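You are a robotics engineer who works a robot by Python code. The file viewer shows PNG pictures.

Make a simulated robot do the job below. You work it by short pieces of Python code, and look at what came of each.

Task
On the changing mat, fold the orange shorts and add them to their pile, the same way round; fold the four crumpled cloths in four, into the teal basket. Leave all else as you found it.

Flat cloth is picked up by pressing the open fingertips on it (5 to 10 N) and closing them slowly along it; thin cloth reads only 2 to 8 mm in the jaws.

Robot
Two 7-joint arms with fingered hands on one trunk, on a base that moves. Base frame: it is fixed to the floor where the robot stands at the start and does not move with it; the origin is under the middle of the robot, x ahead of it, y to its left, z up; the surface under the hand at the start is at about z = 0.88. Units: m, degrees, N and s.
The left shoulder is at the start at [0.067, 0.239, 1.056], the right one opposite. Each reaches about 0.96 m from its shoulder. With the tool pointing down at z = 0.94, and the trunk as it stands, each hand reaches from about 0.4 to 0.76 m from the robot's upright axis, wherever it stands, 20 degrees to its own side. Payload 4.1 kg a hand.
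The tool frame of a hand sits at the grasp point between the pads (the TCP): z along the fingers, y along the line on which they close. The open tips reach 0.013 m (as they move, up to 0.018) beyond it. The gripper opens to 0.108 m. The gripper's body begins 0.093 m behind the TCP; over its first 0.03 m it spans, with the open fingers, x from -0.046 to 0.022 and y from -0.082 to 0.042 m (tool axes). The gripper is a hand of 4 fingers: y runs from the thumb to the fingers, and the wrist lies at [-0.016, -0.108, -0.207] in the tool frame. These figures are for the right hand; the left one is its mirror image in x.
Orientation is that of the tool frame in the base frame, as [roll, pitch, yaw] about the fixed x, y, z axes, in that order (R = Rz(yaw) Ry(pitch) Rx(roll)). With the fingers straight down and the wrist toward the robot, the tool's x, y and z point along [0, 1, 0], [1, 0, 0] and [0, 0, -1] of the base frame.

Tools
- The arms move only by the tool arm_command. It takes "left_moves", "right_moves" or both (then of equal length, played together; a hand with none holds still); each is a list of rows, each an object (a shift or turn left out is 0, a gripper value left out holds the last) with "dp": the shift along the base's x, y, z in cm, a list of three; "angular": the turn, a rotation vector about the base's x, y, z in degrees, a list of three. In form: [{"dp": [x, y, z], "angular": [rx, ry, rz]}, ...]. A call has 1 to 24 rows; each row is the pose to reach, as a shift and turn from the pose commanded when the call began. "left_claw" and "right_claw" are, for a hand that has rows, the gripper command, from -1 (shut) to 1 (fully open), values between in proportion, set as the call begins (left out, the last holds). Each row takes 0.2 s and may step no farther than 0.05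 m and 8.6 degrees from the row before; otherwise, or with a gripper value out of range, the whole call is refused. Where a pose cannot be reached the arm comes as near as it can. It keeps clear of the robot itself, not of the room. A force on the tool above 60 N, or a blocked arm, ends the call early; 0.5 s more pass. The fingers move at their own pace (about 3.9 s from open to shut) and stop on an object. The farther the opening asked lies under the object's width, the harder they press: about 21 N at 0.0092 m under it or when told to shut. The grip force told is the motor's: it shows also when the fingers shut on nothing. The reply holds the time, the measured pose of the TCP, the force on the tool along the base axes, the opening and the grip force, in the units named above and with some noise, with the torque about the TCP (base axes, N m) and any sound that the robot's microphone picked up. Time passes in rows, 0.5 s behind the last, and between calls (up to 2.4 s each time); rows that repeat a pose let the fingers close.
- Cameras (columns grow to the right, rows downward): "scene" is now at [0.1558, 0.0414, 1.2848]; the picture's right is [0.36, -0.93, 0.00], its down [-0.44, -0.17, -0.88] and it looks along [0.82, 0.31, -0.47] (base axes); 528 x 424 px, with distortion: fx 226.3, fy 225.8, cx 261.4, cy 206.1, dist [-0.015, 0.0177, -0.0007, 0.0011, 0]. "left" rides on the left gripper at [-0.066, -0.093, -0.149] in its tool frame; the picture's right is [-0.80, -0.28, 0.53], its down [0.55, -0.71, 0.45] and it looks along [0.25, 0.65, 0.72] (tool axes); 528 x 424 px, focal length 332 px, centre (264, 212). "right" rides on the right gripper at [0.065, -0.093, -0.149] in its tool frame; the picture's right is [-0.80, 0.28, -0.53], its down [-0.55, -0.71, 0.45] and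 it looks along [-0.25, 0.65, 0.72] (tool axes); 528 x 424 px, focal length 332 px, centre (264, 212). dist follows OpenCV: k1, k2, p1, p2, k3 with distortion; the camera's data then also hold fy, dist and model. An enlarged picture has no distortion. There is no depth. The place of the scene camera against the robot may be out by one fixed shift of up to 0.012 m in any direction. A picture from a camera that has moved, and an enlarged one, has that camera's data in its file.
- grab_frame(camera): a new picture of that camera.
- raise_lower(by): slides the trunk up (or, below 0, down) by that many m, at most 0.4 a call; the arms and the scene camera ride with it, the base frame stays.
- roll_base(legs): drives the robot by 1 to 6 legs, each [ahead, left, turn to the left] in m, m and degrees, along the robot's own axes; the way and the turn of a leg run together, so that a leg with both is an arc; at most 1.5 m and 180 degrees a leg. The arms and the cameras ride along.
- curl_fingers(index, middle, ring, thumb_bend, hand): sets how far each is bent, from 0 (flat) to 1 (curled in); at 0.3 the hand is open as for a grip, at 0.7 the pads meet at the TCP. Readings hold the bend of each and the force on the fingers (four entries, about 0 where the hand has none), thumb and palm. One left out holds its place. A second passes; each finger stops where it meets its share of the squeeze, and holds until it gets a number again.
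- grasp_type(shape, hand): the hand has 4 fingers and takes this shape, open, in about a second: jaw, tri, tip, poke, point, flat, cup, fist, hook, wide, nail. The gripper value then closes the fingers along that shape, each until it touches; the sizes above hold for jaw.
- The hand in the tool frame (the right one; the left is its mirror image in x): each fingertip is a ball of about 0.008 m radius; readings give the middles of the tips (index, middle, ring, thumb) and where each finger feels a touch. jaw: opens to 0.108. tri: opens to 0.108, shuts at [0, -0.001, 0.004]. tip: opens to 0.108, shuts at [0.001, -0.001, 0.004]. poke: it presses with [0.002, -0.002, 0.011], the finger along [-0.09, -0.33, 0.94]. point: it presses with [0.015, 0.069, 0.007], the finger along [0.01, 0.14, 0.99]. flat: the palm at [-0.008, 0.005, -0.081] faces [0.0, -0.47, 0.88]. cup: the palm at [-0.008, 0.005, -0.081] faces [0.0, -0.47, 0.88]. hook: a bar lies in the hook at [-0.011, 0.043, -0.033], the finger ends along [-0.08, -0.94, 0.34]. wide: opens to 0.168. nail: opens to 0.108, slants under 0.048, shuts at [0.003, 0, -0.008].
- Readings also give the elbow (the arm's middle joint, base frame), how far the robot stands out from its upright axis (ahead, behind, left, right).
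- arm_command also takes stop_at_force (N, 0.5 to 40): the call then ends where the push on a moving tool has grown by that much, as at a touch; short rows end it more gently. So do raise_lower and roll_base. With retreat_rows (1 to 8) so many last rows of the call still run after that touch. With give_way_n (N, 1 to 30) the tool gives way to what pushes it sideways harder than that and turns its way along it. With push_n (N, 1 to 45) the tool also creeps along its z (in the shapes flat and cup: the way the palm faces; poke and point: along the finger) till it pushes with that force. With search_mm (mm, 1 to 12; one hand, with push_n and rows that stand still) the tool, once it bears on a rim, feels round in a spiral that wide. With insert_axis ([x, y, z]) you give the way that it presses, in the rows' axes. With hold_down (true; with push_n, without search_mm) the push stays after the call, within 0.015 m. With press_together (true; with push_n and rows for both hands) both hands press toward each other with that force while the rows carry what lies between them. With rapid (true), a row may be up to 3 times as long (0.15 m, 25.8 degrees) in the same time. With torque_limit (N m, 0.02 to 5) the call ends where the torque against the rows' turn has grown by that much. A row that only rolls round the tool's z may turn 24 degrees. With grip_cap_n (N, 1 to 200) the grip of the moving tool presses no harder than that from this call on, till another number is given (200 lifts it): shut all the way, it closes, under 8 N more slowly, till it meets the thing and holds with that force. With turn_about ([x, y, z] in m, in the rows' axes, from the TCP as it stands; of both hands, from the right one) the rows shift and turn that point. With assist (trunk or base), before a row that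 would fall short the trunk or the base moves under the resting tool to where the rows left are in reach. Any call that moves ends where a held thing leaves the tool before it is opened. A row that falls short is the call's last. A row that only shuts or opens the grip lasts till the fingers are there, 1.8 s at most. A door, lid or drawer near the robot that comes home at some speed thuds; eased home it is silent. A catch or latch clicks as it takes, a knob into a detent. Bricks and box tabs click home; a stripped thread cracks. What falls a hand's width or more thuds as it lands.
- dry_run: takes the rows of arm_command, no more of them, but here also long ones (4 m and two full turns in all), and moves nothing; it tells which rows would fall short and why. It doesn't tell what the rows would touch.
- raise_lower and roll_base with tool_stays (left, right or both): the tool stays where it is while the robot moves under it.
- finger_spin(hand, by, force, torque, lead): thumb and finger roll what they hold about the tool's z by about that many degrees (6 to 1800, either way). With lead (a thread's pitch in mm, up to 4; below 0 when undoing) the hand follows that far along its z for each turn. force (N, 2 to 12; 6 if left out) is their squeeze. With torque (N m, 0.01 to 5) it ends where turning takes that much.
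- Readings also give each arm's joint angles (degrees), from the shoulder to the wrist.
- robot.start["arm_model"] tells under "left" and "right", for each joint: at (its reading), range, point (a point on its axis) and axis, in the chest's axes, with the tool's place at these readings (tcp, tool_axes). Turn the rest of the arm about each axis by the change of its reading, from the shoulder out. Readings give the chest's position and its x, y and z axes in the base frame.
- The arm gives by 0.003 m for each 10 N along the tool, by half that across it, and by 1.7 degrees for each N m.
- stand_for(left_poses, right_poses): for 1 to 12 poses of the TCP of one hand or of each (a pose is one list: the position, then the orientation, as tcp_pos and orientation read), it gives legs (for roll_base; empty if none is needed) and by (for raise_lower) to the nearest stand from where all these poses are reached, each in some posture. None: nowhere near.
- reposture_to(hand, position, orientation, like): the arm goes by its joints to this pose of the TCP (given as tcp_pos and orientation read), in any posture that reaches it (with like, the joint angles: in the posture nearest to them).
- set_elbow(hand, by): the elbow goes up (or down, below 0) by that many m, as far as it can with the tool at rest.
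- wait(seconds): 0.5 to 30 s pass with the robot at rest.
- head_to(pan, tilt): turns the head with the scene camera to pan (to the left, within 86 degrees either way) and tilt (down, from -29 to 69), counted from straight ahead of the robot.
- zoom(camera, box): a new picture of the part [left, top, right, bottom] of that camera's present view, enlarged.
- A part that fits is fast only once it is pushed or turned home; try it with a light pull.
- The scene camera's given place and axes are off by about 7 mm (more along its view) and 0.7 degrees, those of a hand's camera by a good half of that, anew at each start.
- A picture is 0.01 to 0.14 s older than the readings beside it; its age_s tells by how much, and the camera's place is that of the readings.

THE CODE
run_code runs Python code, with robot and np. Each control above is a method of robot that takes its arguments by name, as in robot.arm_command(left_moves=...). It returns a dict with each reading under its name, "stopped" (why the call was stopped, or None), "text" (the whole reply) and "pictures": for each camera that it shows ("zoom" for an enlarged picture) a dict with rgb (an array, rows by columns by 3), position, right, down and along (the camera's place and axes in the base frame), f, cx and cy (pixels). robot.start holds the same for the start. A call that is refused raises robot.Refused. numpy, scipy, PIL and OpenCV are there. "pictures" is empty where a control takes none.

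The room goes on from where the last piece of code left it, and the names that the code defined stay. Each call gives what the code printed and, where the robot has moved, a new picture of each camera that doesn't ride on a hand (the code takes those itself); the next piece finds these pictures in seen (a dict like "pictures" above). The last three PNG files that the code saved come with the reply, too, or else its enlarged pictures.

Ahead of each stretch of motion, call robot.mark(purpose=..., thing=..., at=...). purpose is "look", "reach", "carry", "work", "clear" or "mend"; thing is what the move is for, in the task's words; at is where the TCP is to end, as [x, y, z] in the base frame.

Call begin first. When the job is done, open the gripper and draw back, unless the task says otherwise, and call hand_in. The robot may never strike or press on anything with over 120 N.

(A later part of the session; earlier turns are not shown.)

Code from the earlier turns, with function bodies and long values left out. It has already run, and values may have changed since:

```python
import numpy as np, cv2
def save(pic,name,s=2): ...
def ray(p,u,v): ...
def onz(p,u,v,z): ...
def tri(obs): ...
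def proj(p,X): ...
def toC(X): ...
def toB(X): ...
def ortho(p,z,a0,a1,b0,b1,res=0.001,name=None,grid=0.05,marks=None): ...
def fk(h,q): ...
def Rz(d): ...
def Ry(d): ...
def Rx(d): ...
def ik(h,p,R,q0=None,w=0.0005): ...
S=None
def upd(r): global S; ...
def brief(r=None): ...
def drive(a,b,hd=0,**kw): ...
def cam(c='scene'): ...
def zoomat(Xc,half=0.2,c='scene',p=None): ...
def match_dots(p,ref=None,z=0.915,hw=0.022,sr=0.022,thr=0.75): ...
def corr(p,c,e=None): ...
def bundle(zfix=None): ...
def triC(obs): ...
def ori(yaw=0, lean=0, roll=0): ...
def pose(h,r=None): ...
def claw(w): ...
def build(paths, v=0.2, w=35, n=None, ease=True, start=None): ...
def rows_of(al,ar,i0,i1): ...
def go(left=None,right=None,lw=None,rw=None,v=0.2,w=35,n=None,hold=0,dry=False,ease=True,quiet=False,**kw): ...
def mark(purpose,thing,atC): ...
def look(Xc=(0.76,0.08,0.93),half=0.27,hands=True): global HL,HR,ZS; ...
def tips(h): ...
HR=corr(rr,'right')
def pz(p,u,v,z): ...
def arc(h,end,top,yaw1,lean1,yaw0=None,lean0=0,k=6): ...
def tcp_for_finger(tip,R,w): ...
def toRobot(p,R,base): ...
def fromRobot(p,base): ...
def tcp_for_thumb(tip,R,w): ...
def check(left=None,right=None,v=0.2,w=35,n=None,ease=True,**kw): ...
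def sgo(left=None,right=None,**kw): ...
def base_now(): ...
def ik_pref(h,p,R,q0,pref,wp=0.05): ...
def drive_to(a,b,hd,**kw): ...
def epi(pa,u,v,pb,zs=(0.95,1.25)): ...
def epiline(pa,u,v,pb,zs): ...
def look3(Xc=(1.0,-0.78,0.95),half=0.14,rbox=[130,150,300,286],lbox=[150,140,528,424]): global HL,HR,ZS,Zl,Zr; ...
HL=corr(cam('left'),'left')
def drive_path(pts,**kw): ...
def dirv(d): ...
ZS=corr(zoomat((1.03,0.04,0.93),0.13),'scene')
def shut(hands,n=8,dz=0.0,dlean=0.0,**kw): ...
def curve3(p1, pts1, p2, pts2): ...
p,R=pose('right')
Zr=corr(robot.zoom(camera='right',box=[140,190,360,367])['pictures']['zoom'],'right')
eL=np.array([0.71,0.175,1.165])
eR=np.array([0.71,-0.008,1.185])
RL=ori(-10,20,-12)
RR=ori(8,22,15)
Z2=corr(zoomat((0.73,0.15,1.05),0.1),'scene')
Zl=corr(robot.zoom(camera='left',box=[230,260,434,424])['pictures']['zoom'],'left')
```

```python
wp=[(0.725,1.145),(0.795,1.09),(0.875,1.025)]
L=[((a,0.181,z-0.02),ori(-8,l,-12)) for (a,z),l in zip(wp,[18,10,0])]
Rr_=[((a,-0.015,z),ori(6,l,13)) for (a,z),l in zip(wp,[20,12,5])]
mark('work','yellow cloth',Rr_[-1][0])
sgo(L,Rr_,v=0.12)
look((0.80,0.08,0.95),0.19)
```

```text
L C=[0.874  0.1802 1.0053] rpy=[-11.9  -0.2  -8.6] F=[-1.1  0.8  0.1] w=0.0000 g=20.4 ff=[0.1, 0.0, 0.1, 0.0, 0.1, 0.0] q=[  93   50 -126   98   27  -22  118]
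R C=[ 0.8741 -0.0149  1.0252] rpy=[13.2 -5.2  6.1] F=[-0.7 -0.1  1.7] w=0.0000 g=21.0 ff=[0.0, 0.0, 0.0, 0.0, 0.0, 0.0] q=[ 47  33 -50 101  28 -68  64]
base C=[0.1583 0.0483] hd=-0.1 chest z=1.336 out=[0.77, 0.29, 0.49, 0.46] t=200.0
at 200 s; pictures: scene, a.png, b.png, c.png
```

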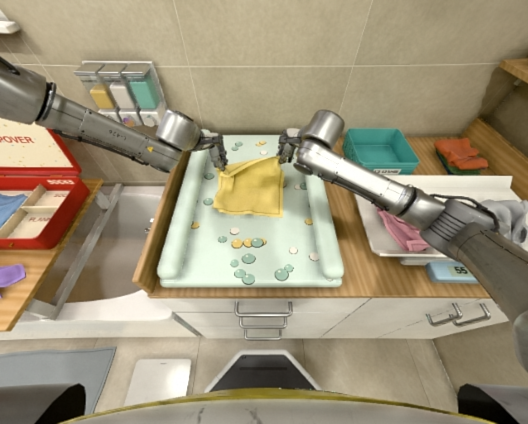

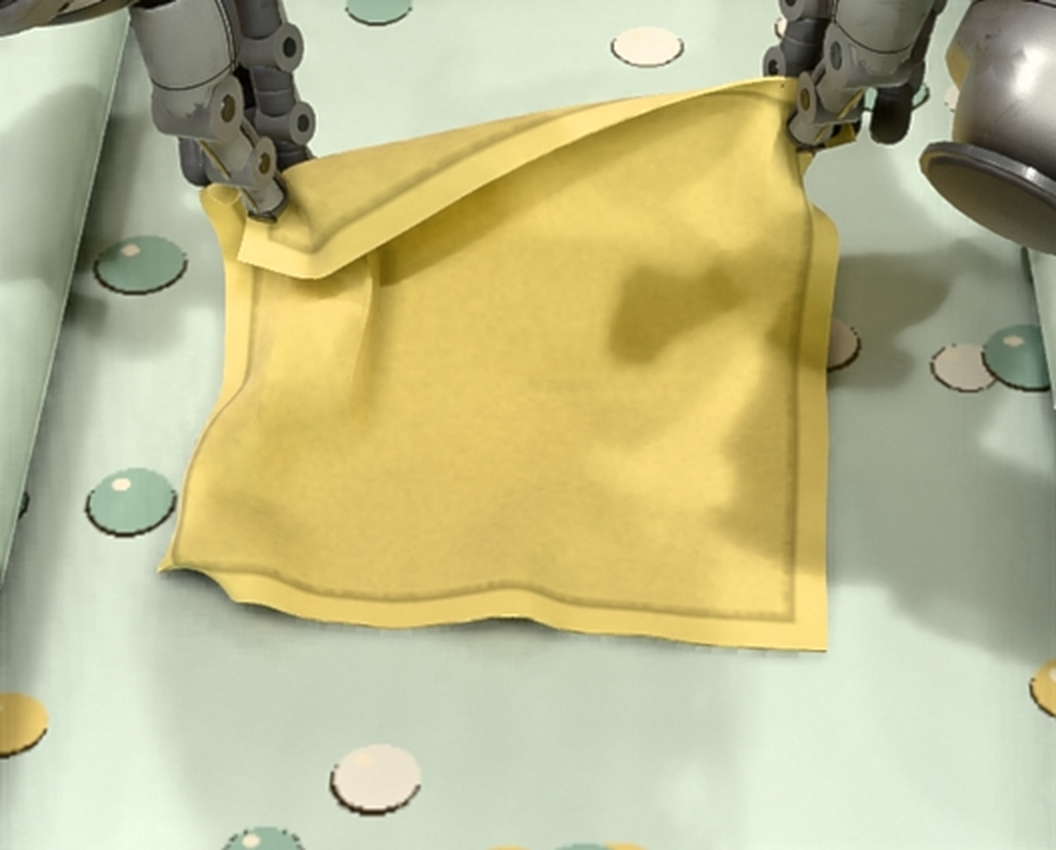

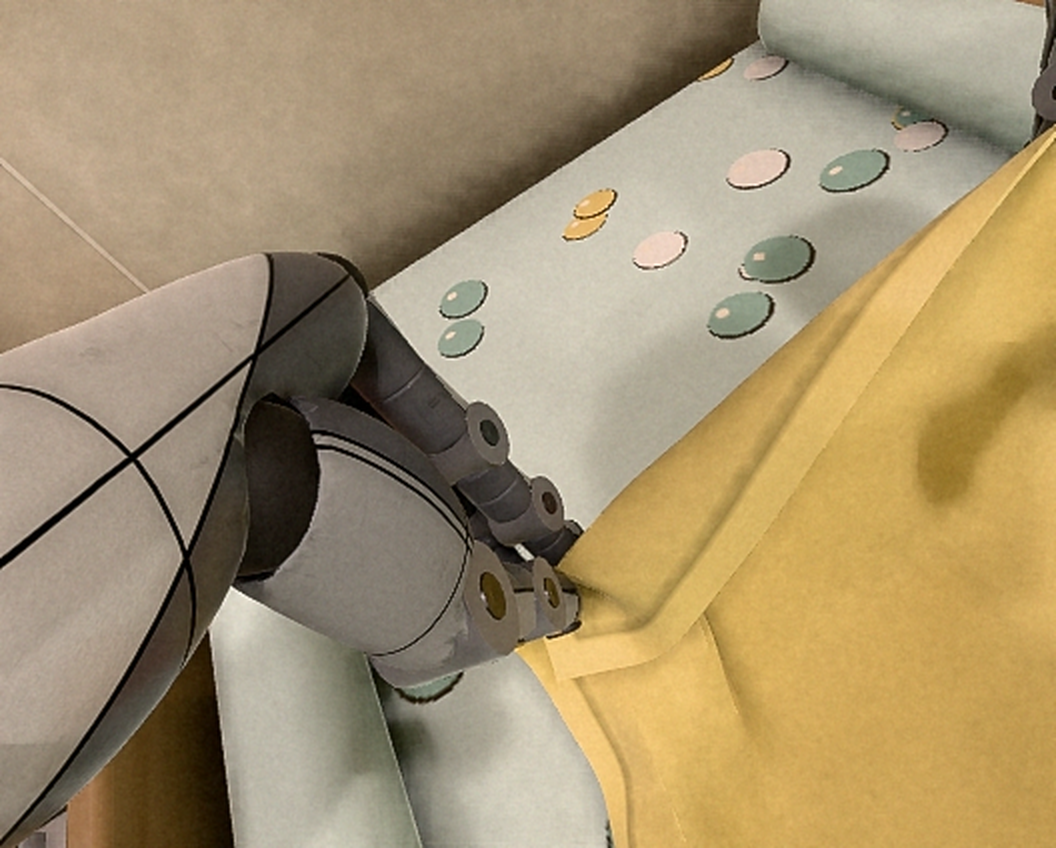

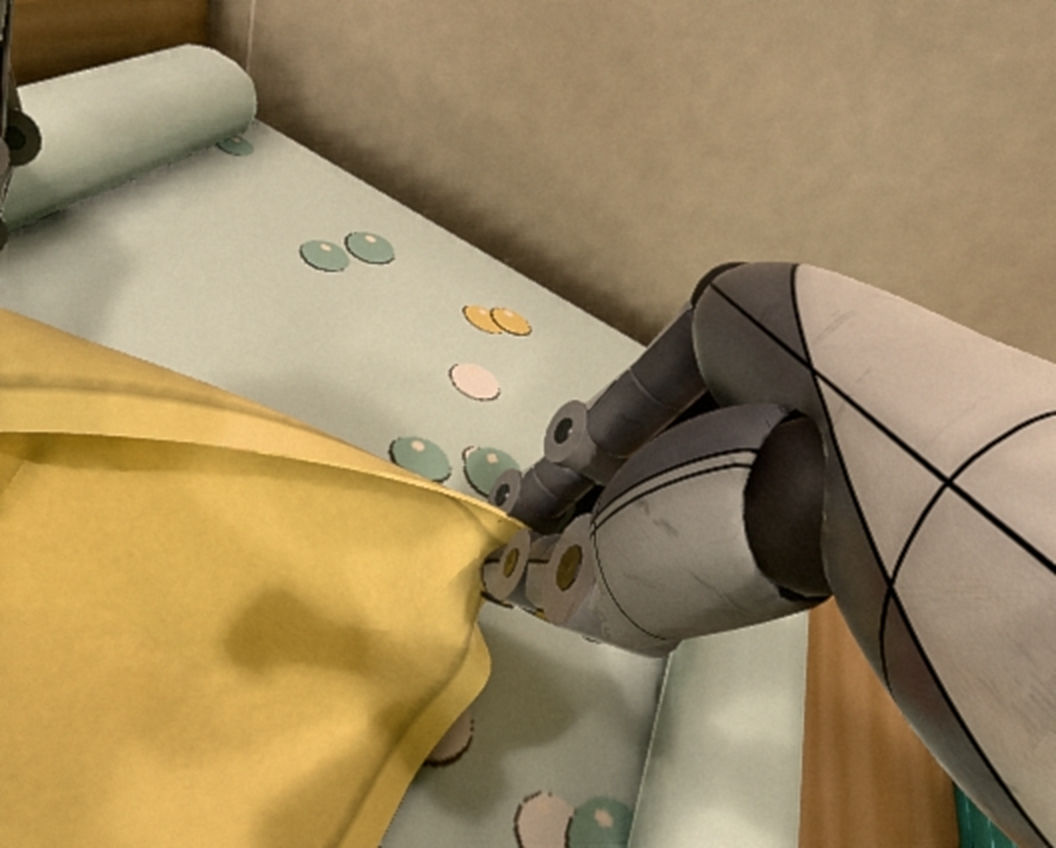

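```python
print(pz(ZS,826,651,0.918),pz(ZS,158,572,0.919),pz(ZS,235,602,0.918),pz(ZS,390,629,0.918),pz(ZS,828,400,0.918))
print('A',triC([(ZS,237,261),(HL,556,679)]))
ortho(ZS,0.918,0.68,0.95,-0.08,0.26,0.0004,'a.png',grid=0.02);
Z2=corr(zoomat((0.87,-0.015,1.02),0.05),'scene');save(Z2,'b.png')
```

```text
[ 0.7212 -0.0176  0.918 ] [0.755  0.2192 0.919 ] [0.7424 0.1904 0.918 ] [0.7306 0.1347 0.918 ] [ 0.8384 -0.025   0.918 ]
A (array([0.8543, 0.1943, 0.976 ]), array([0.0002, 0.0002]))
at 200 s; pictures: a.png, b.png
```

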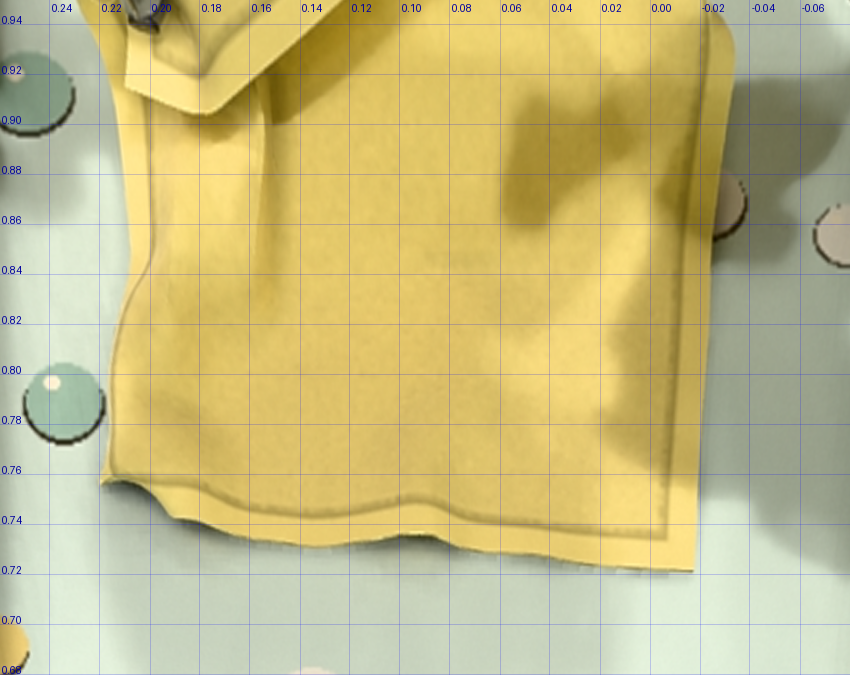

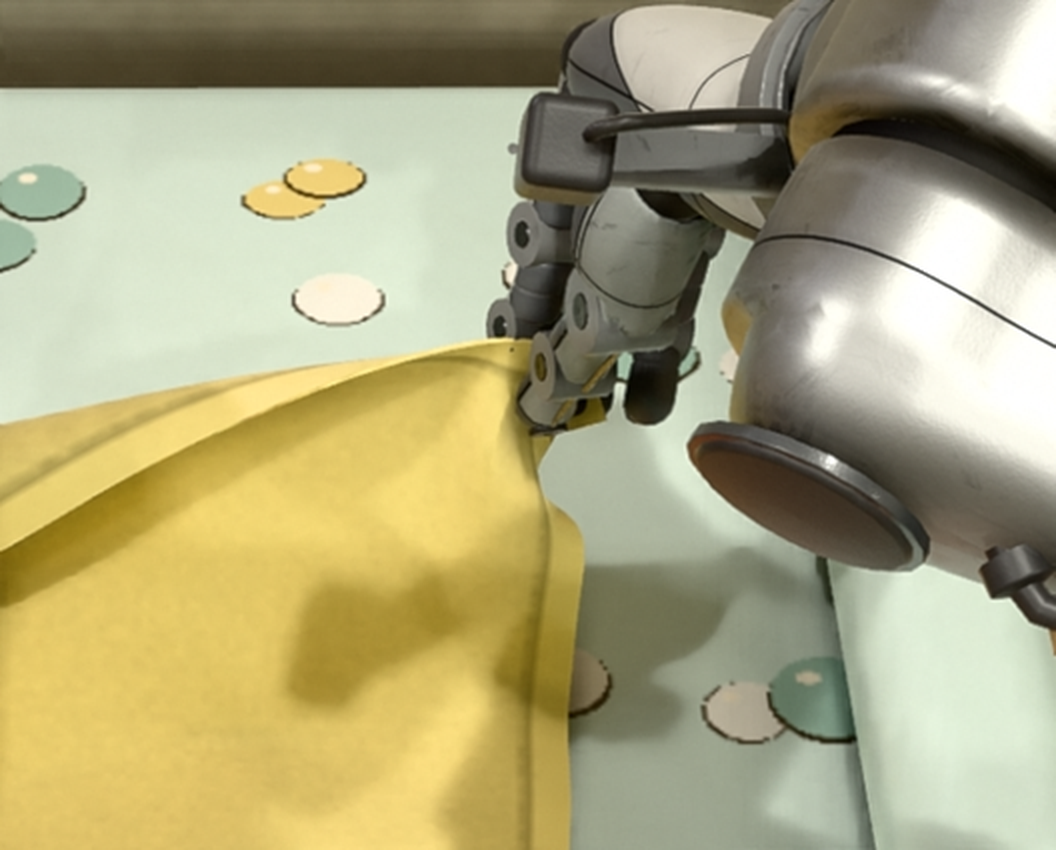

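```python
L=[((0.83,0.188,0.998),ori(-8,-6,-12)),((0.787,0.196,0.972),ori(-8,-14,-12)),((0.776,0.199,0.955),ori(-8,-16,-12))]
Rr_=[((0.815,-0.012,1.02),ori(4,12,12)),((0.762,-0.008,0.98),ori(2,22,11)),((0.742,-0.005,0.95),ori(0,26,10))]
mark('work','yellow cloth',Rr_[-1][0])
sgo(L,Rr_,v=0.1)
look3((0.79,0.10,0.93),0.17,rbox=[0,150,341,424],lbox=[187,150,528,424])
```

```text
L C=[0.7766 0.1993 0.955 ] rpy=[-12.   16.2  -7.8] F=[ 0.4  0.6 -0.3] w=0.0000 g=21.2 ff=[0.1, 0.1, 0.1, 0.0, 0.0, 0.0] q=[  92   52 -126  108   50  -26  101]
R C=[ 0.742  -0.0047  0.9502] rpy=[ 10.2 -26.2  -0.3] F=[-2.   1.1  0.2] w=0.0000 g=20.9 ff=[0.0, 0.0, 0.1, 0.0, 0.0, 0.0] q=[ 22  29 -60 113 -25 -68  81]
base C=[0.1583 0.0483] hd=-0.1 chest z=1.335 out=[0.69, 0.29, 0.5, 0.46] t=202.7
at 203 s; pictures: scene, a.png, b.png, c.png
```

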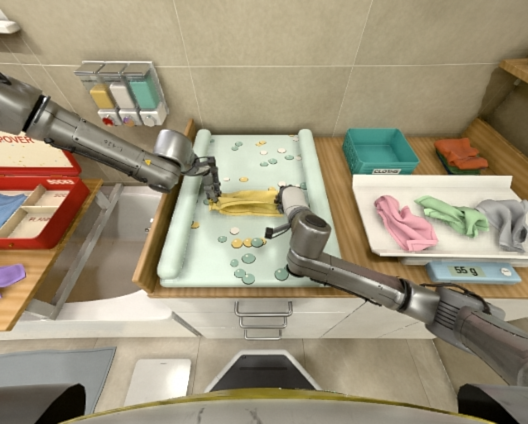

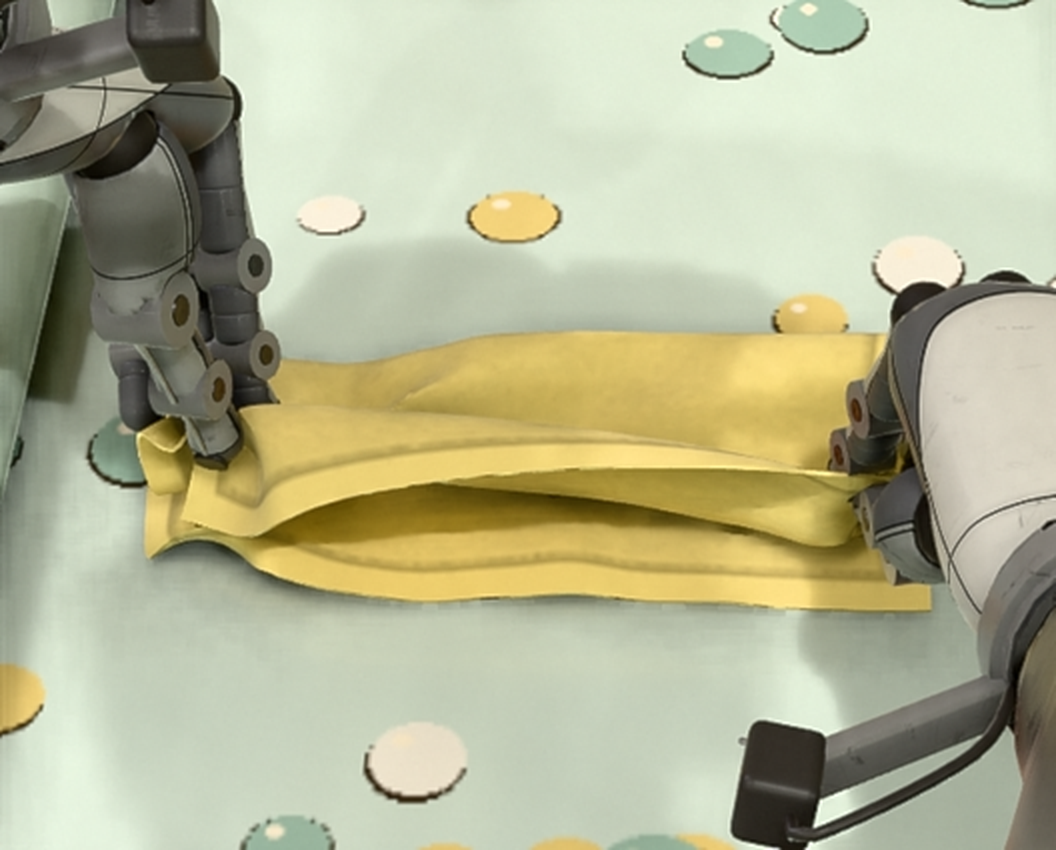

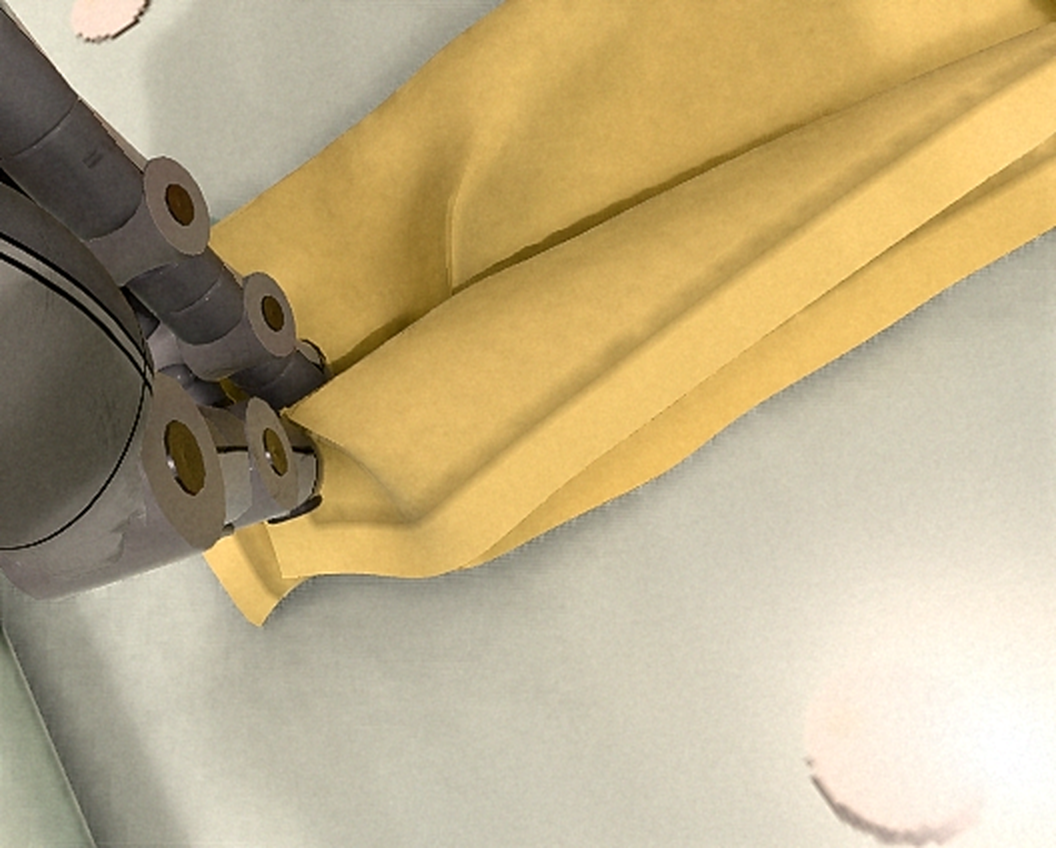

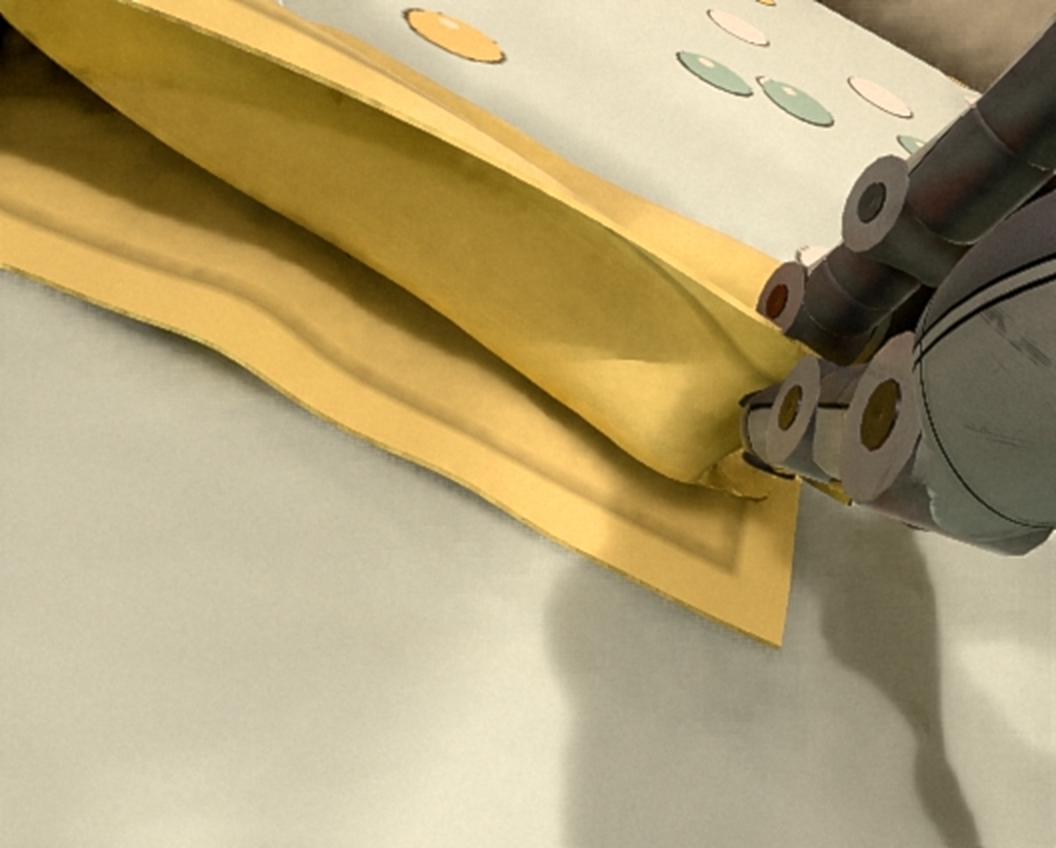

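```python
for uv in [(285,358),(360,362),(480,338),(600,331),(880,335)]: print('fold',pz(ZS,*uv,0.926))
print('C',pz(ZS,931,610,0.918),'D',triC([(ZS,151,559),(Zl,262,627)]),'A',triC([(ZS,182,521),(Zl,283,578)]))
print('belly',triC([(ZS,835,546),(Zr,690,484)]))
ortho(ZS,0.92,0.68,0.90,-0.08,0.26,0.0004,'a.png',grid=0.02);
```

```text
fold [0.8198 0.1889 0.926 ]
fold [0.818 0.164 0.926]
fold [0.8286 0.1251 0.926 ]
fold [0.8318 0.0854 0.926 ]
fold [ 0.83   -0.0077  0.926 ]
C [ 0.7236 -0.0191  0.918 ] D (array([0.7456, 0.2251, 0.9147]), array([0.0005, 0.0005])) A (array([0.7501, 0.2135, 0.9284]), array([0.0004, 0.0004]))
belly (array([0.7395, 0.0088, 0.9285]), array([0.0016, 0.0016]))
at 203 s; pictures: a.png
```

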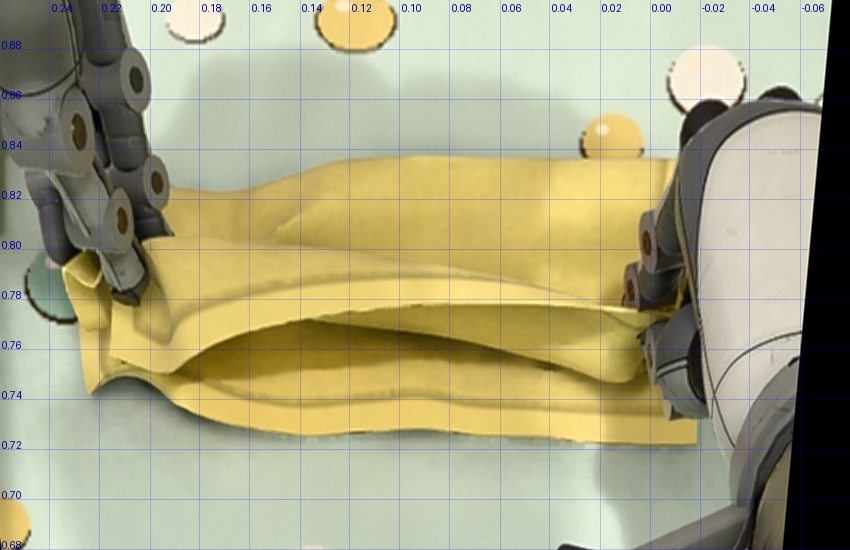

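```python
L=[((0.82,0.196,0.98),ori(-8,-14,-12)),((0.875,0.192,0.98),ori(-8,-12,-12)),((0.92,0.188,0.962),ori(-8,-10,-12))]
Rr_=[((0.80,-0.009,0.985),ori(0,24,10)),((0.87,-0.014,0.99),ori(0,20,10)),((0.922,-0.018,0.972),ori(0,18,10))]
mark('mend','yellow cloth',Rr_[-1][0])
sgo(L,Rr_,v=0.12)
look3((0.83,0.10,0.93),0.17,rbox=[0,150,341,424],lbox=[187,150,528,424])
```

```text
L C=[0.9199 0.1882 0.9621] rpy=[-12.1  10.   -8.3] F=[-0.8  1.2  0.2] w=0.0000 g=20.4 ff=[0.1, 0.1, 0.1, 0.0, 0.1, 0.0] q=[  91   40 -122   81   79  -20   71]
R C=[ 0.9229 -0.0184  0.9717] rpy=[  9.7 -18.1   0.3] F=[-2.1  2.4  1.5] w=0.0000 g=21.3 ff=[0.1, 0.0, 0.1, 0.1, 0.1, 0.0] q=[ 43  27 -54  88   3 -56  73]
base C=[0.1583 0.0483] hd=-0.2 chest z=1.335 out=[0.83, 0.29, 0.44, 0.43] t=206.4
at 206 s; pictures: scene, a.png, b.png, c.png
```

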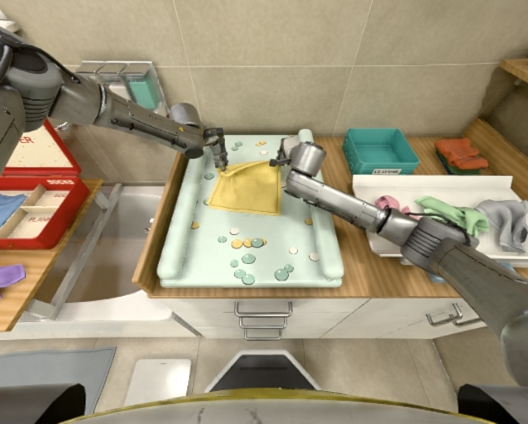

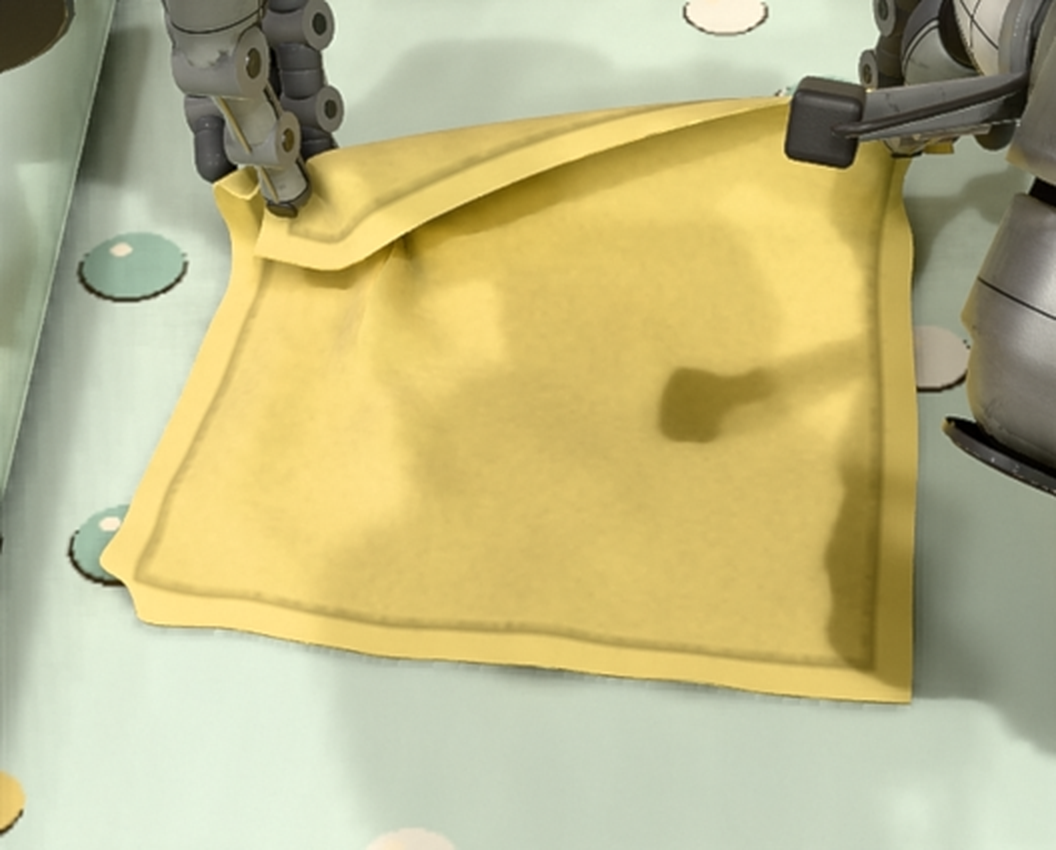

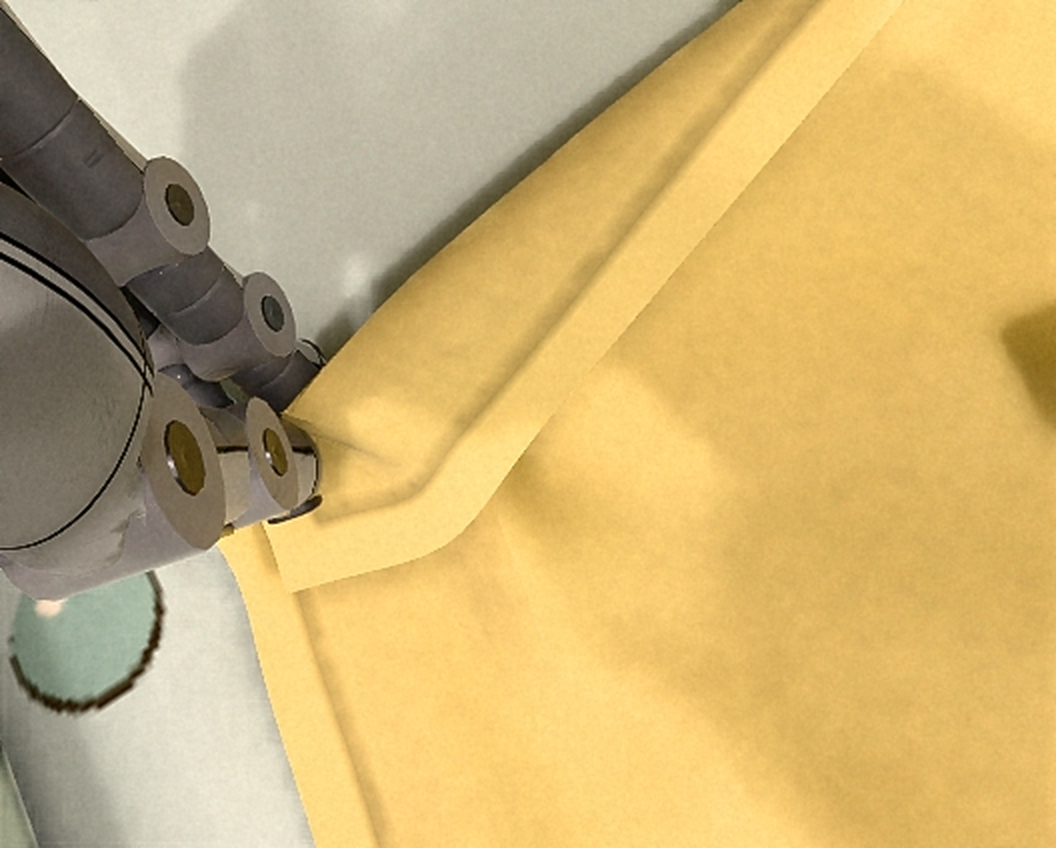

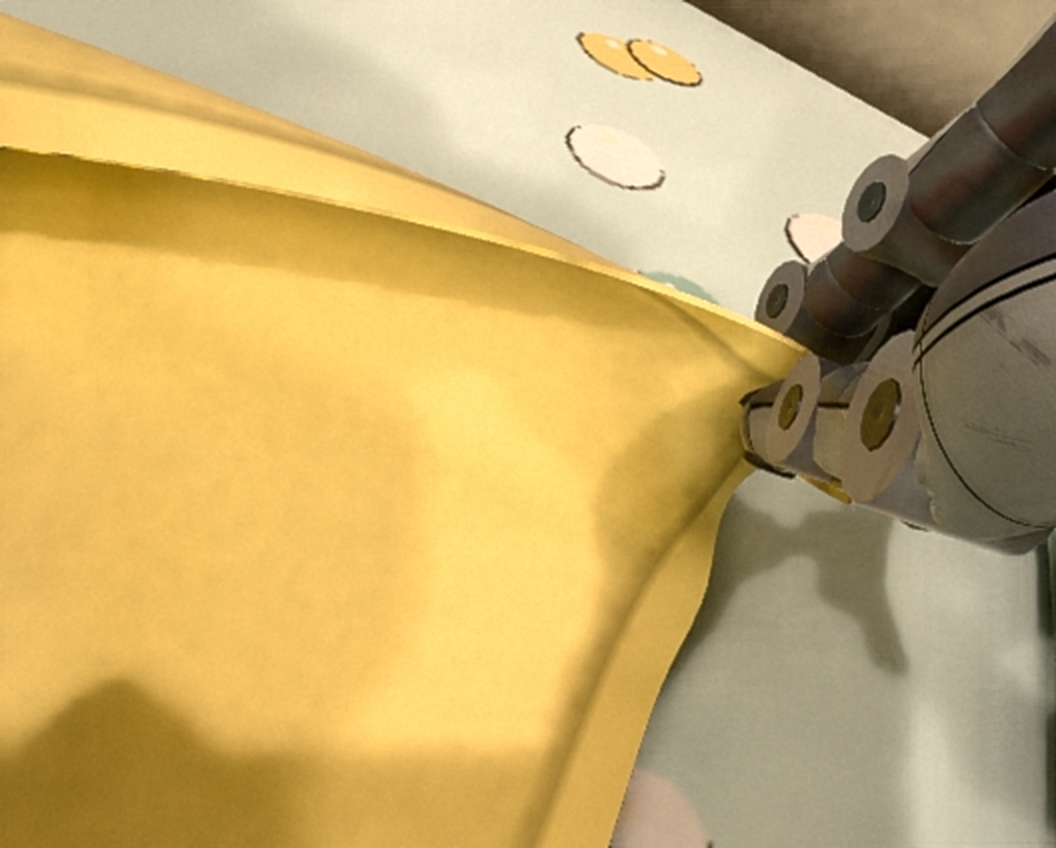

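```python
print(pz(ZS,911,703,0.918),pz(ZS,140,622,0.918),pz(ZS,102,565,0.918))
L=[((0.972,0.170,0.958),ori(-8,-5,-12))]
Rr_=[((0.985,-0.036,0.966),ori(0,18,10))]
mark('mend','yellow cloth',Rr_[-1][0])
sgo(L,Rr_,v=0.08)
look3((0.87,0.09,0.93),0.17,rbox=[0,150,341,424],lbox=[187,150,528,424])
```

```text
[ 0.7269 -0.0108  0.918 ] [0.7574 0.224  0.918 ] [0.7798 0.239  0.918 ]
L C=[0.9728 0.17   0.9578] rpy=[-12.    4.9  -7.8] F=[-1.1  0.4 -0.5] w=0.0000 g=20.8 ff=[0.0, 0.1, 0.0, 0.1, 0.0, 0.0] q=[  88   34 -120   69   82  -18   67]
R C=[ 0.9842 -0.0359  0.9663] rpy=[ 10.2 -17.5   0.1] F=[-1.7  1.5  0.8] w=0.0000 g=21.1 ff=[0.0, 0.1, 0.0, 0.0, 0.0, 0.1] q=[ 48  25 -53  73   9 -47  69]
base C=[0.1583 0.0483] hd=-0.1 chest z=1.335 out=[0.88, 0.29, 0.4, 0.42] t=208.1
at 208 s; pictures: scene, a.png, b.png, c.png
```

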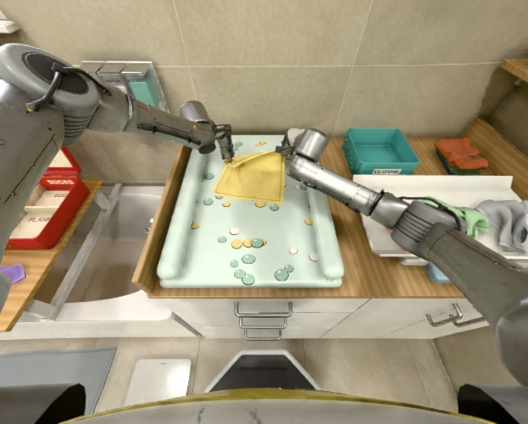

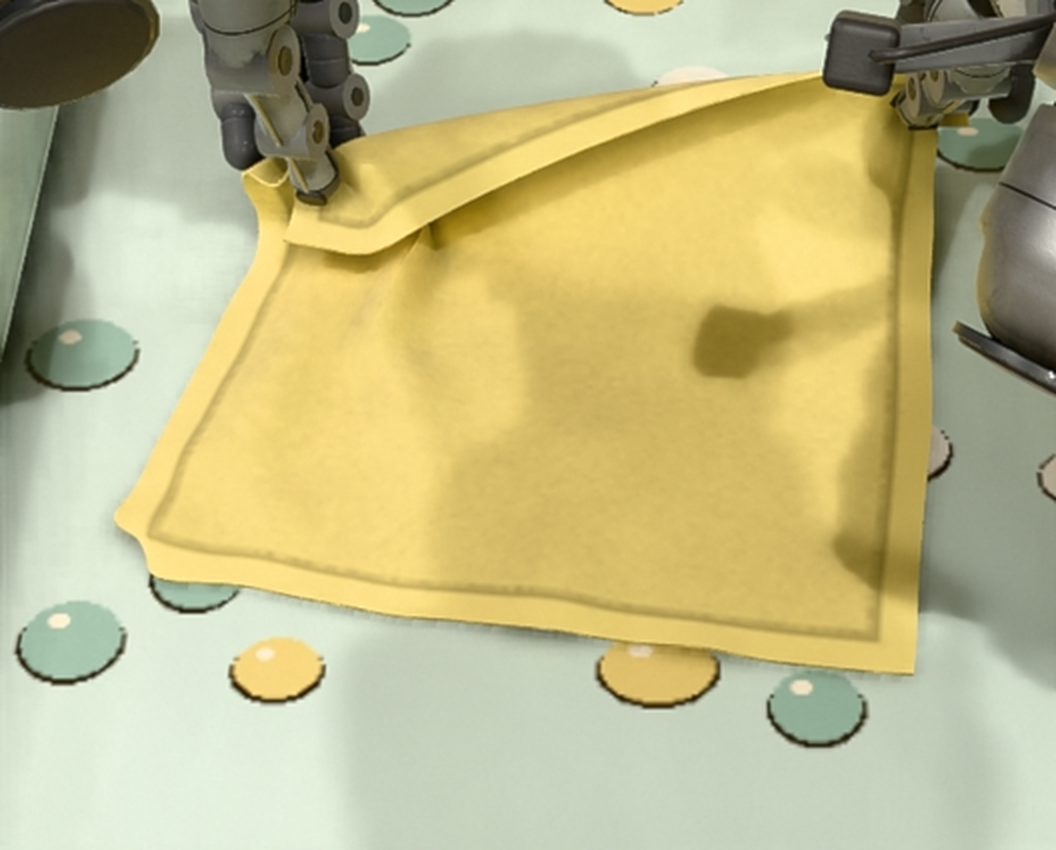

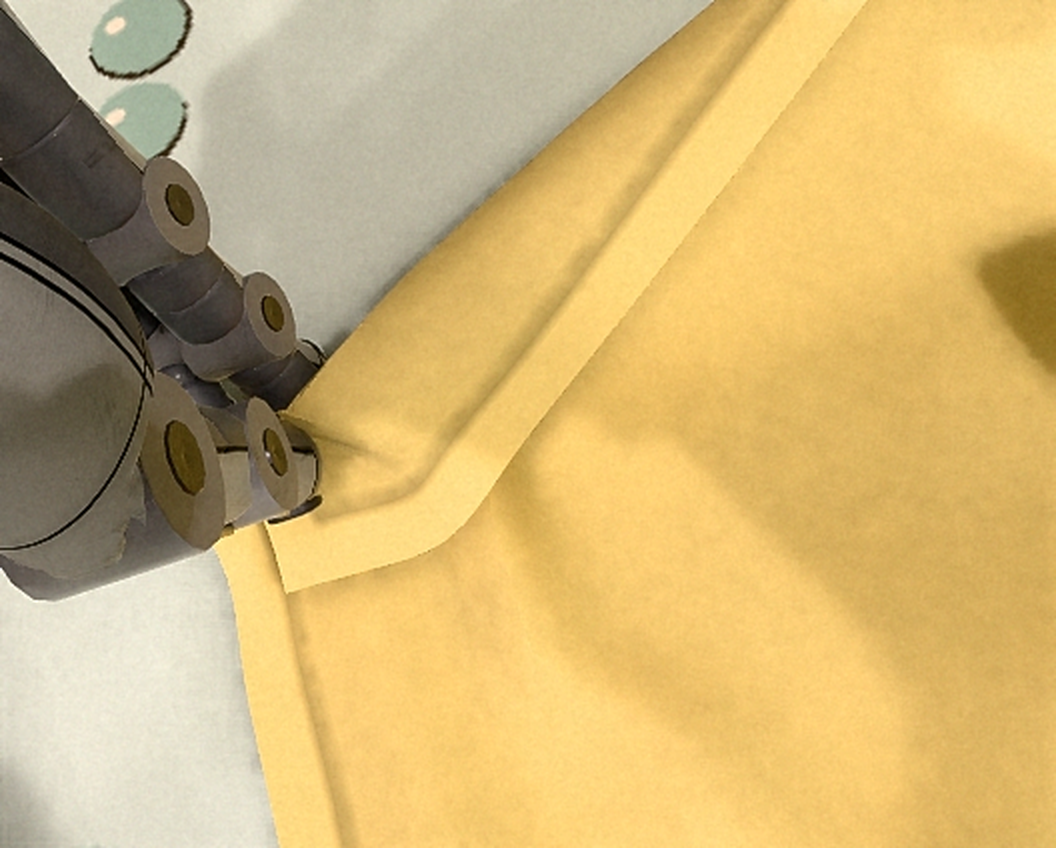

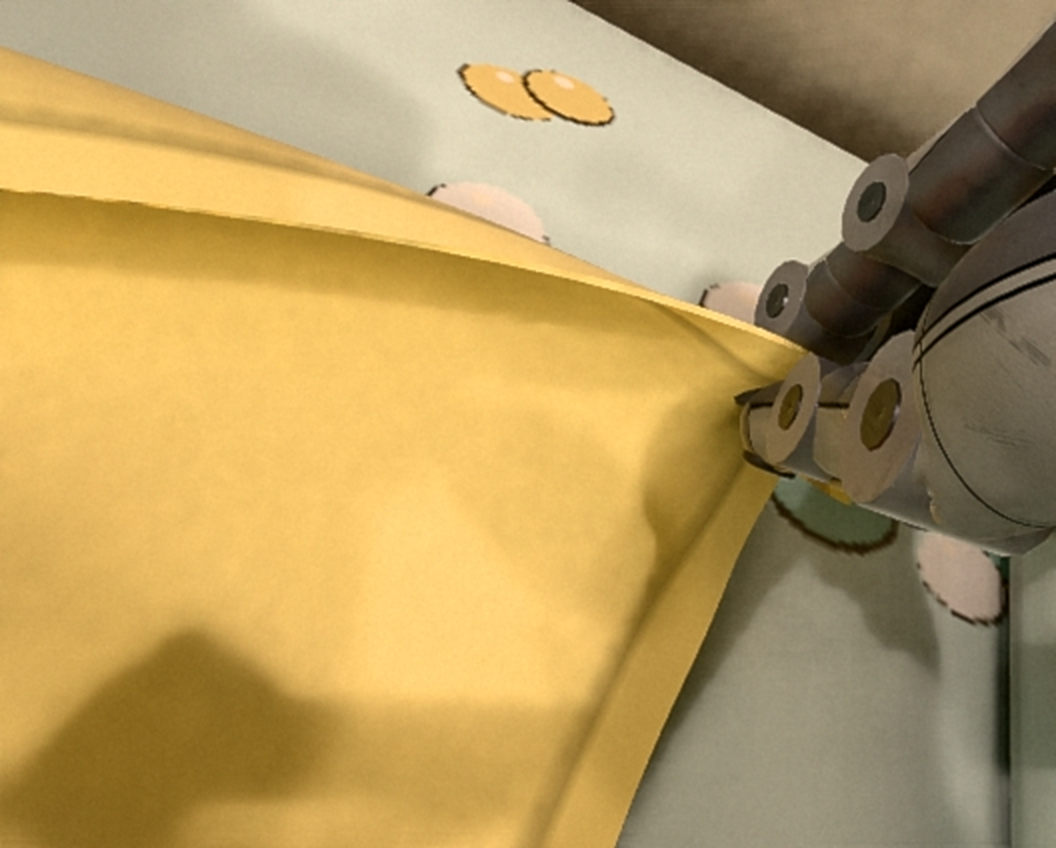

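```python
C=pz(ZS,915,673,0.918);D1=pz(ZS,156,579,0.919);D2=pz(ZS,113,517,0.919);print(C,D1,D2,pz(ZS,933,300,0.92),pz(ZS,225,300,0.92))
print('A',triC([(ZS,284,241),(Zl,286,593)]))
ortho(ZS,0.918,0.74,1.02,-0.08,0.26,0.0004,'a.png',grid=0.02);
```

```text
[ 0.7759 -0.0217  0.918 ] [0.8123 0.2111 0.919 ] [0.8381 0.2279 0.919 ] [ 0.9359 -0.0369  0.92  ] [0.936  0.2031 0.92  ]
A (array([0.9457, 0.1823, 0.9378]), array([0.0004, 0.0004]))
at 208 s; pictures: a.png
```

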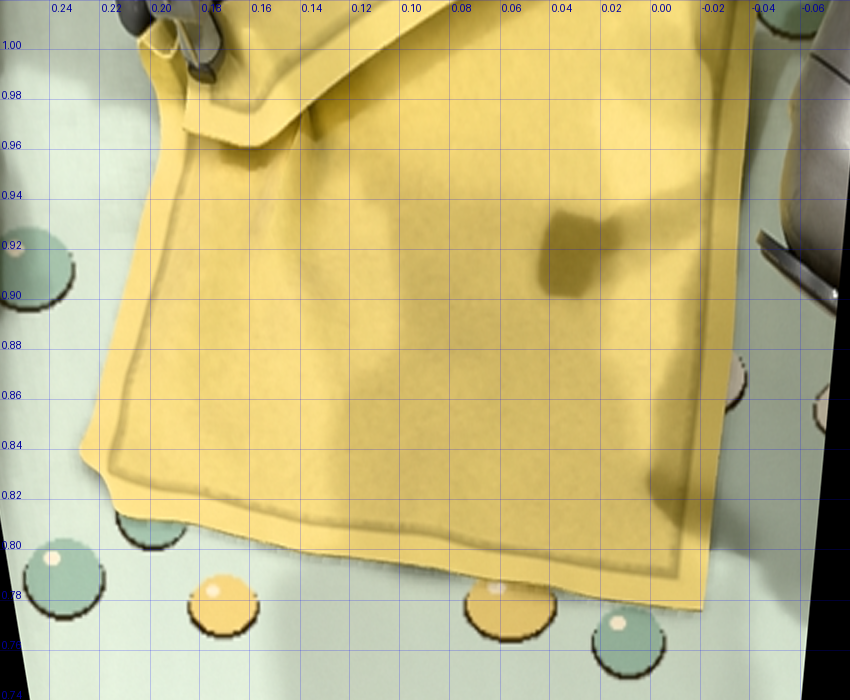

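```python
L=[((0.94,0.178,0.968),ori(-10,-9,-12)),((0.90,0.187,0.966),ori(-12,-13,-11)),((0.872,0.194,0.954),ori(-13,-15,-10)),((0.860,0.197,0.943),ori(-14,-16,-9))]
Rr_=[((0.93,-0.029,0.976),ori(-2,22,10)),((0.86,-0.02,0.972),ori(-4,27,9)),((0.815,-0.013,0.955),ori(-5,30,8)),((0.794,-0.010,0.940),ori(-6,30,8))]
mark('work','yellow cloth',Rr_[-1][0])
sgo(L,Rr_,v=0.1)
look3((0.85,0.09,0.93),0.17,rbox=[0,150,341,424],lbox=[187,150,528,424])
```

```text
L C=[0.8584 0.1963 0.9435] rpy=[ -8.9  15.8 -14. ] F=[ 0.  -1.6 -1.1] w=0.0000 g=20.8 ff=[0.1, 0.1, 0.0, 0.0, 0.1, 0.1] q=[  92   42 -124   90   80  -22   68]
R C=[ 0.7941 -0.0089  0.9391] rpy=[  8.  -30.2  -6.2] F=[-0.2  3.8  0.8] w=0.0000 g=20.8 ff=[0.0, 0.0, 0.0, 0.0, 0.0, 0.0] q=[ 25  24 -58 101 -32 -67  85]
base C=[0.1583 0.0483] hd=-0.1 chest z=1.335 out=[0.78, 0.29, 0.45, 0.43] t=211.0
at 212 s; pictures: scene, a.png, b.png, c.png
```

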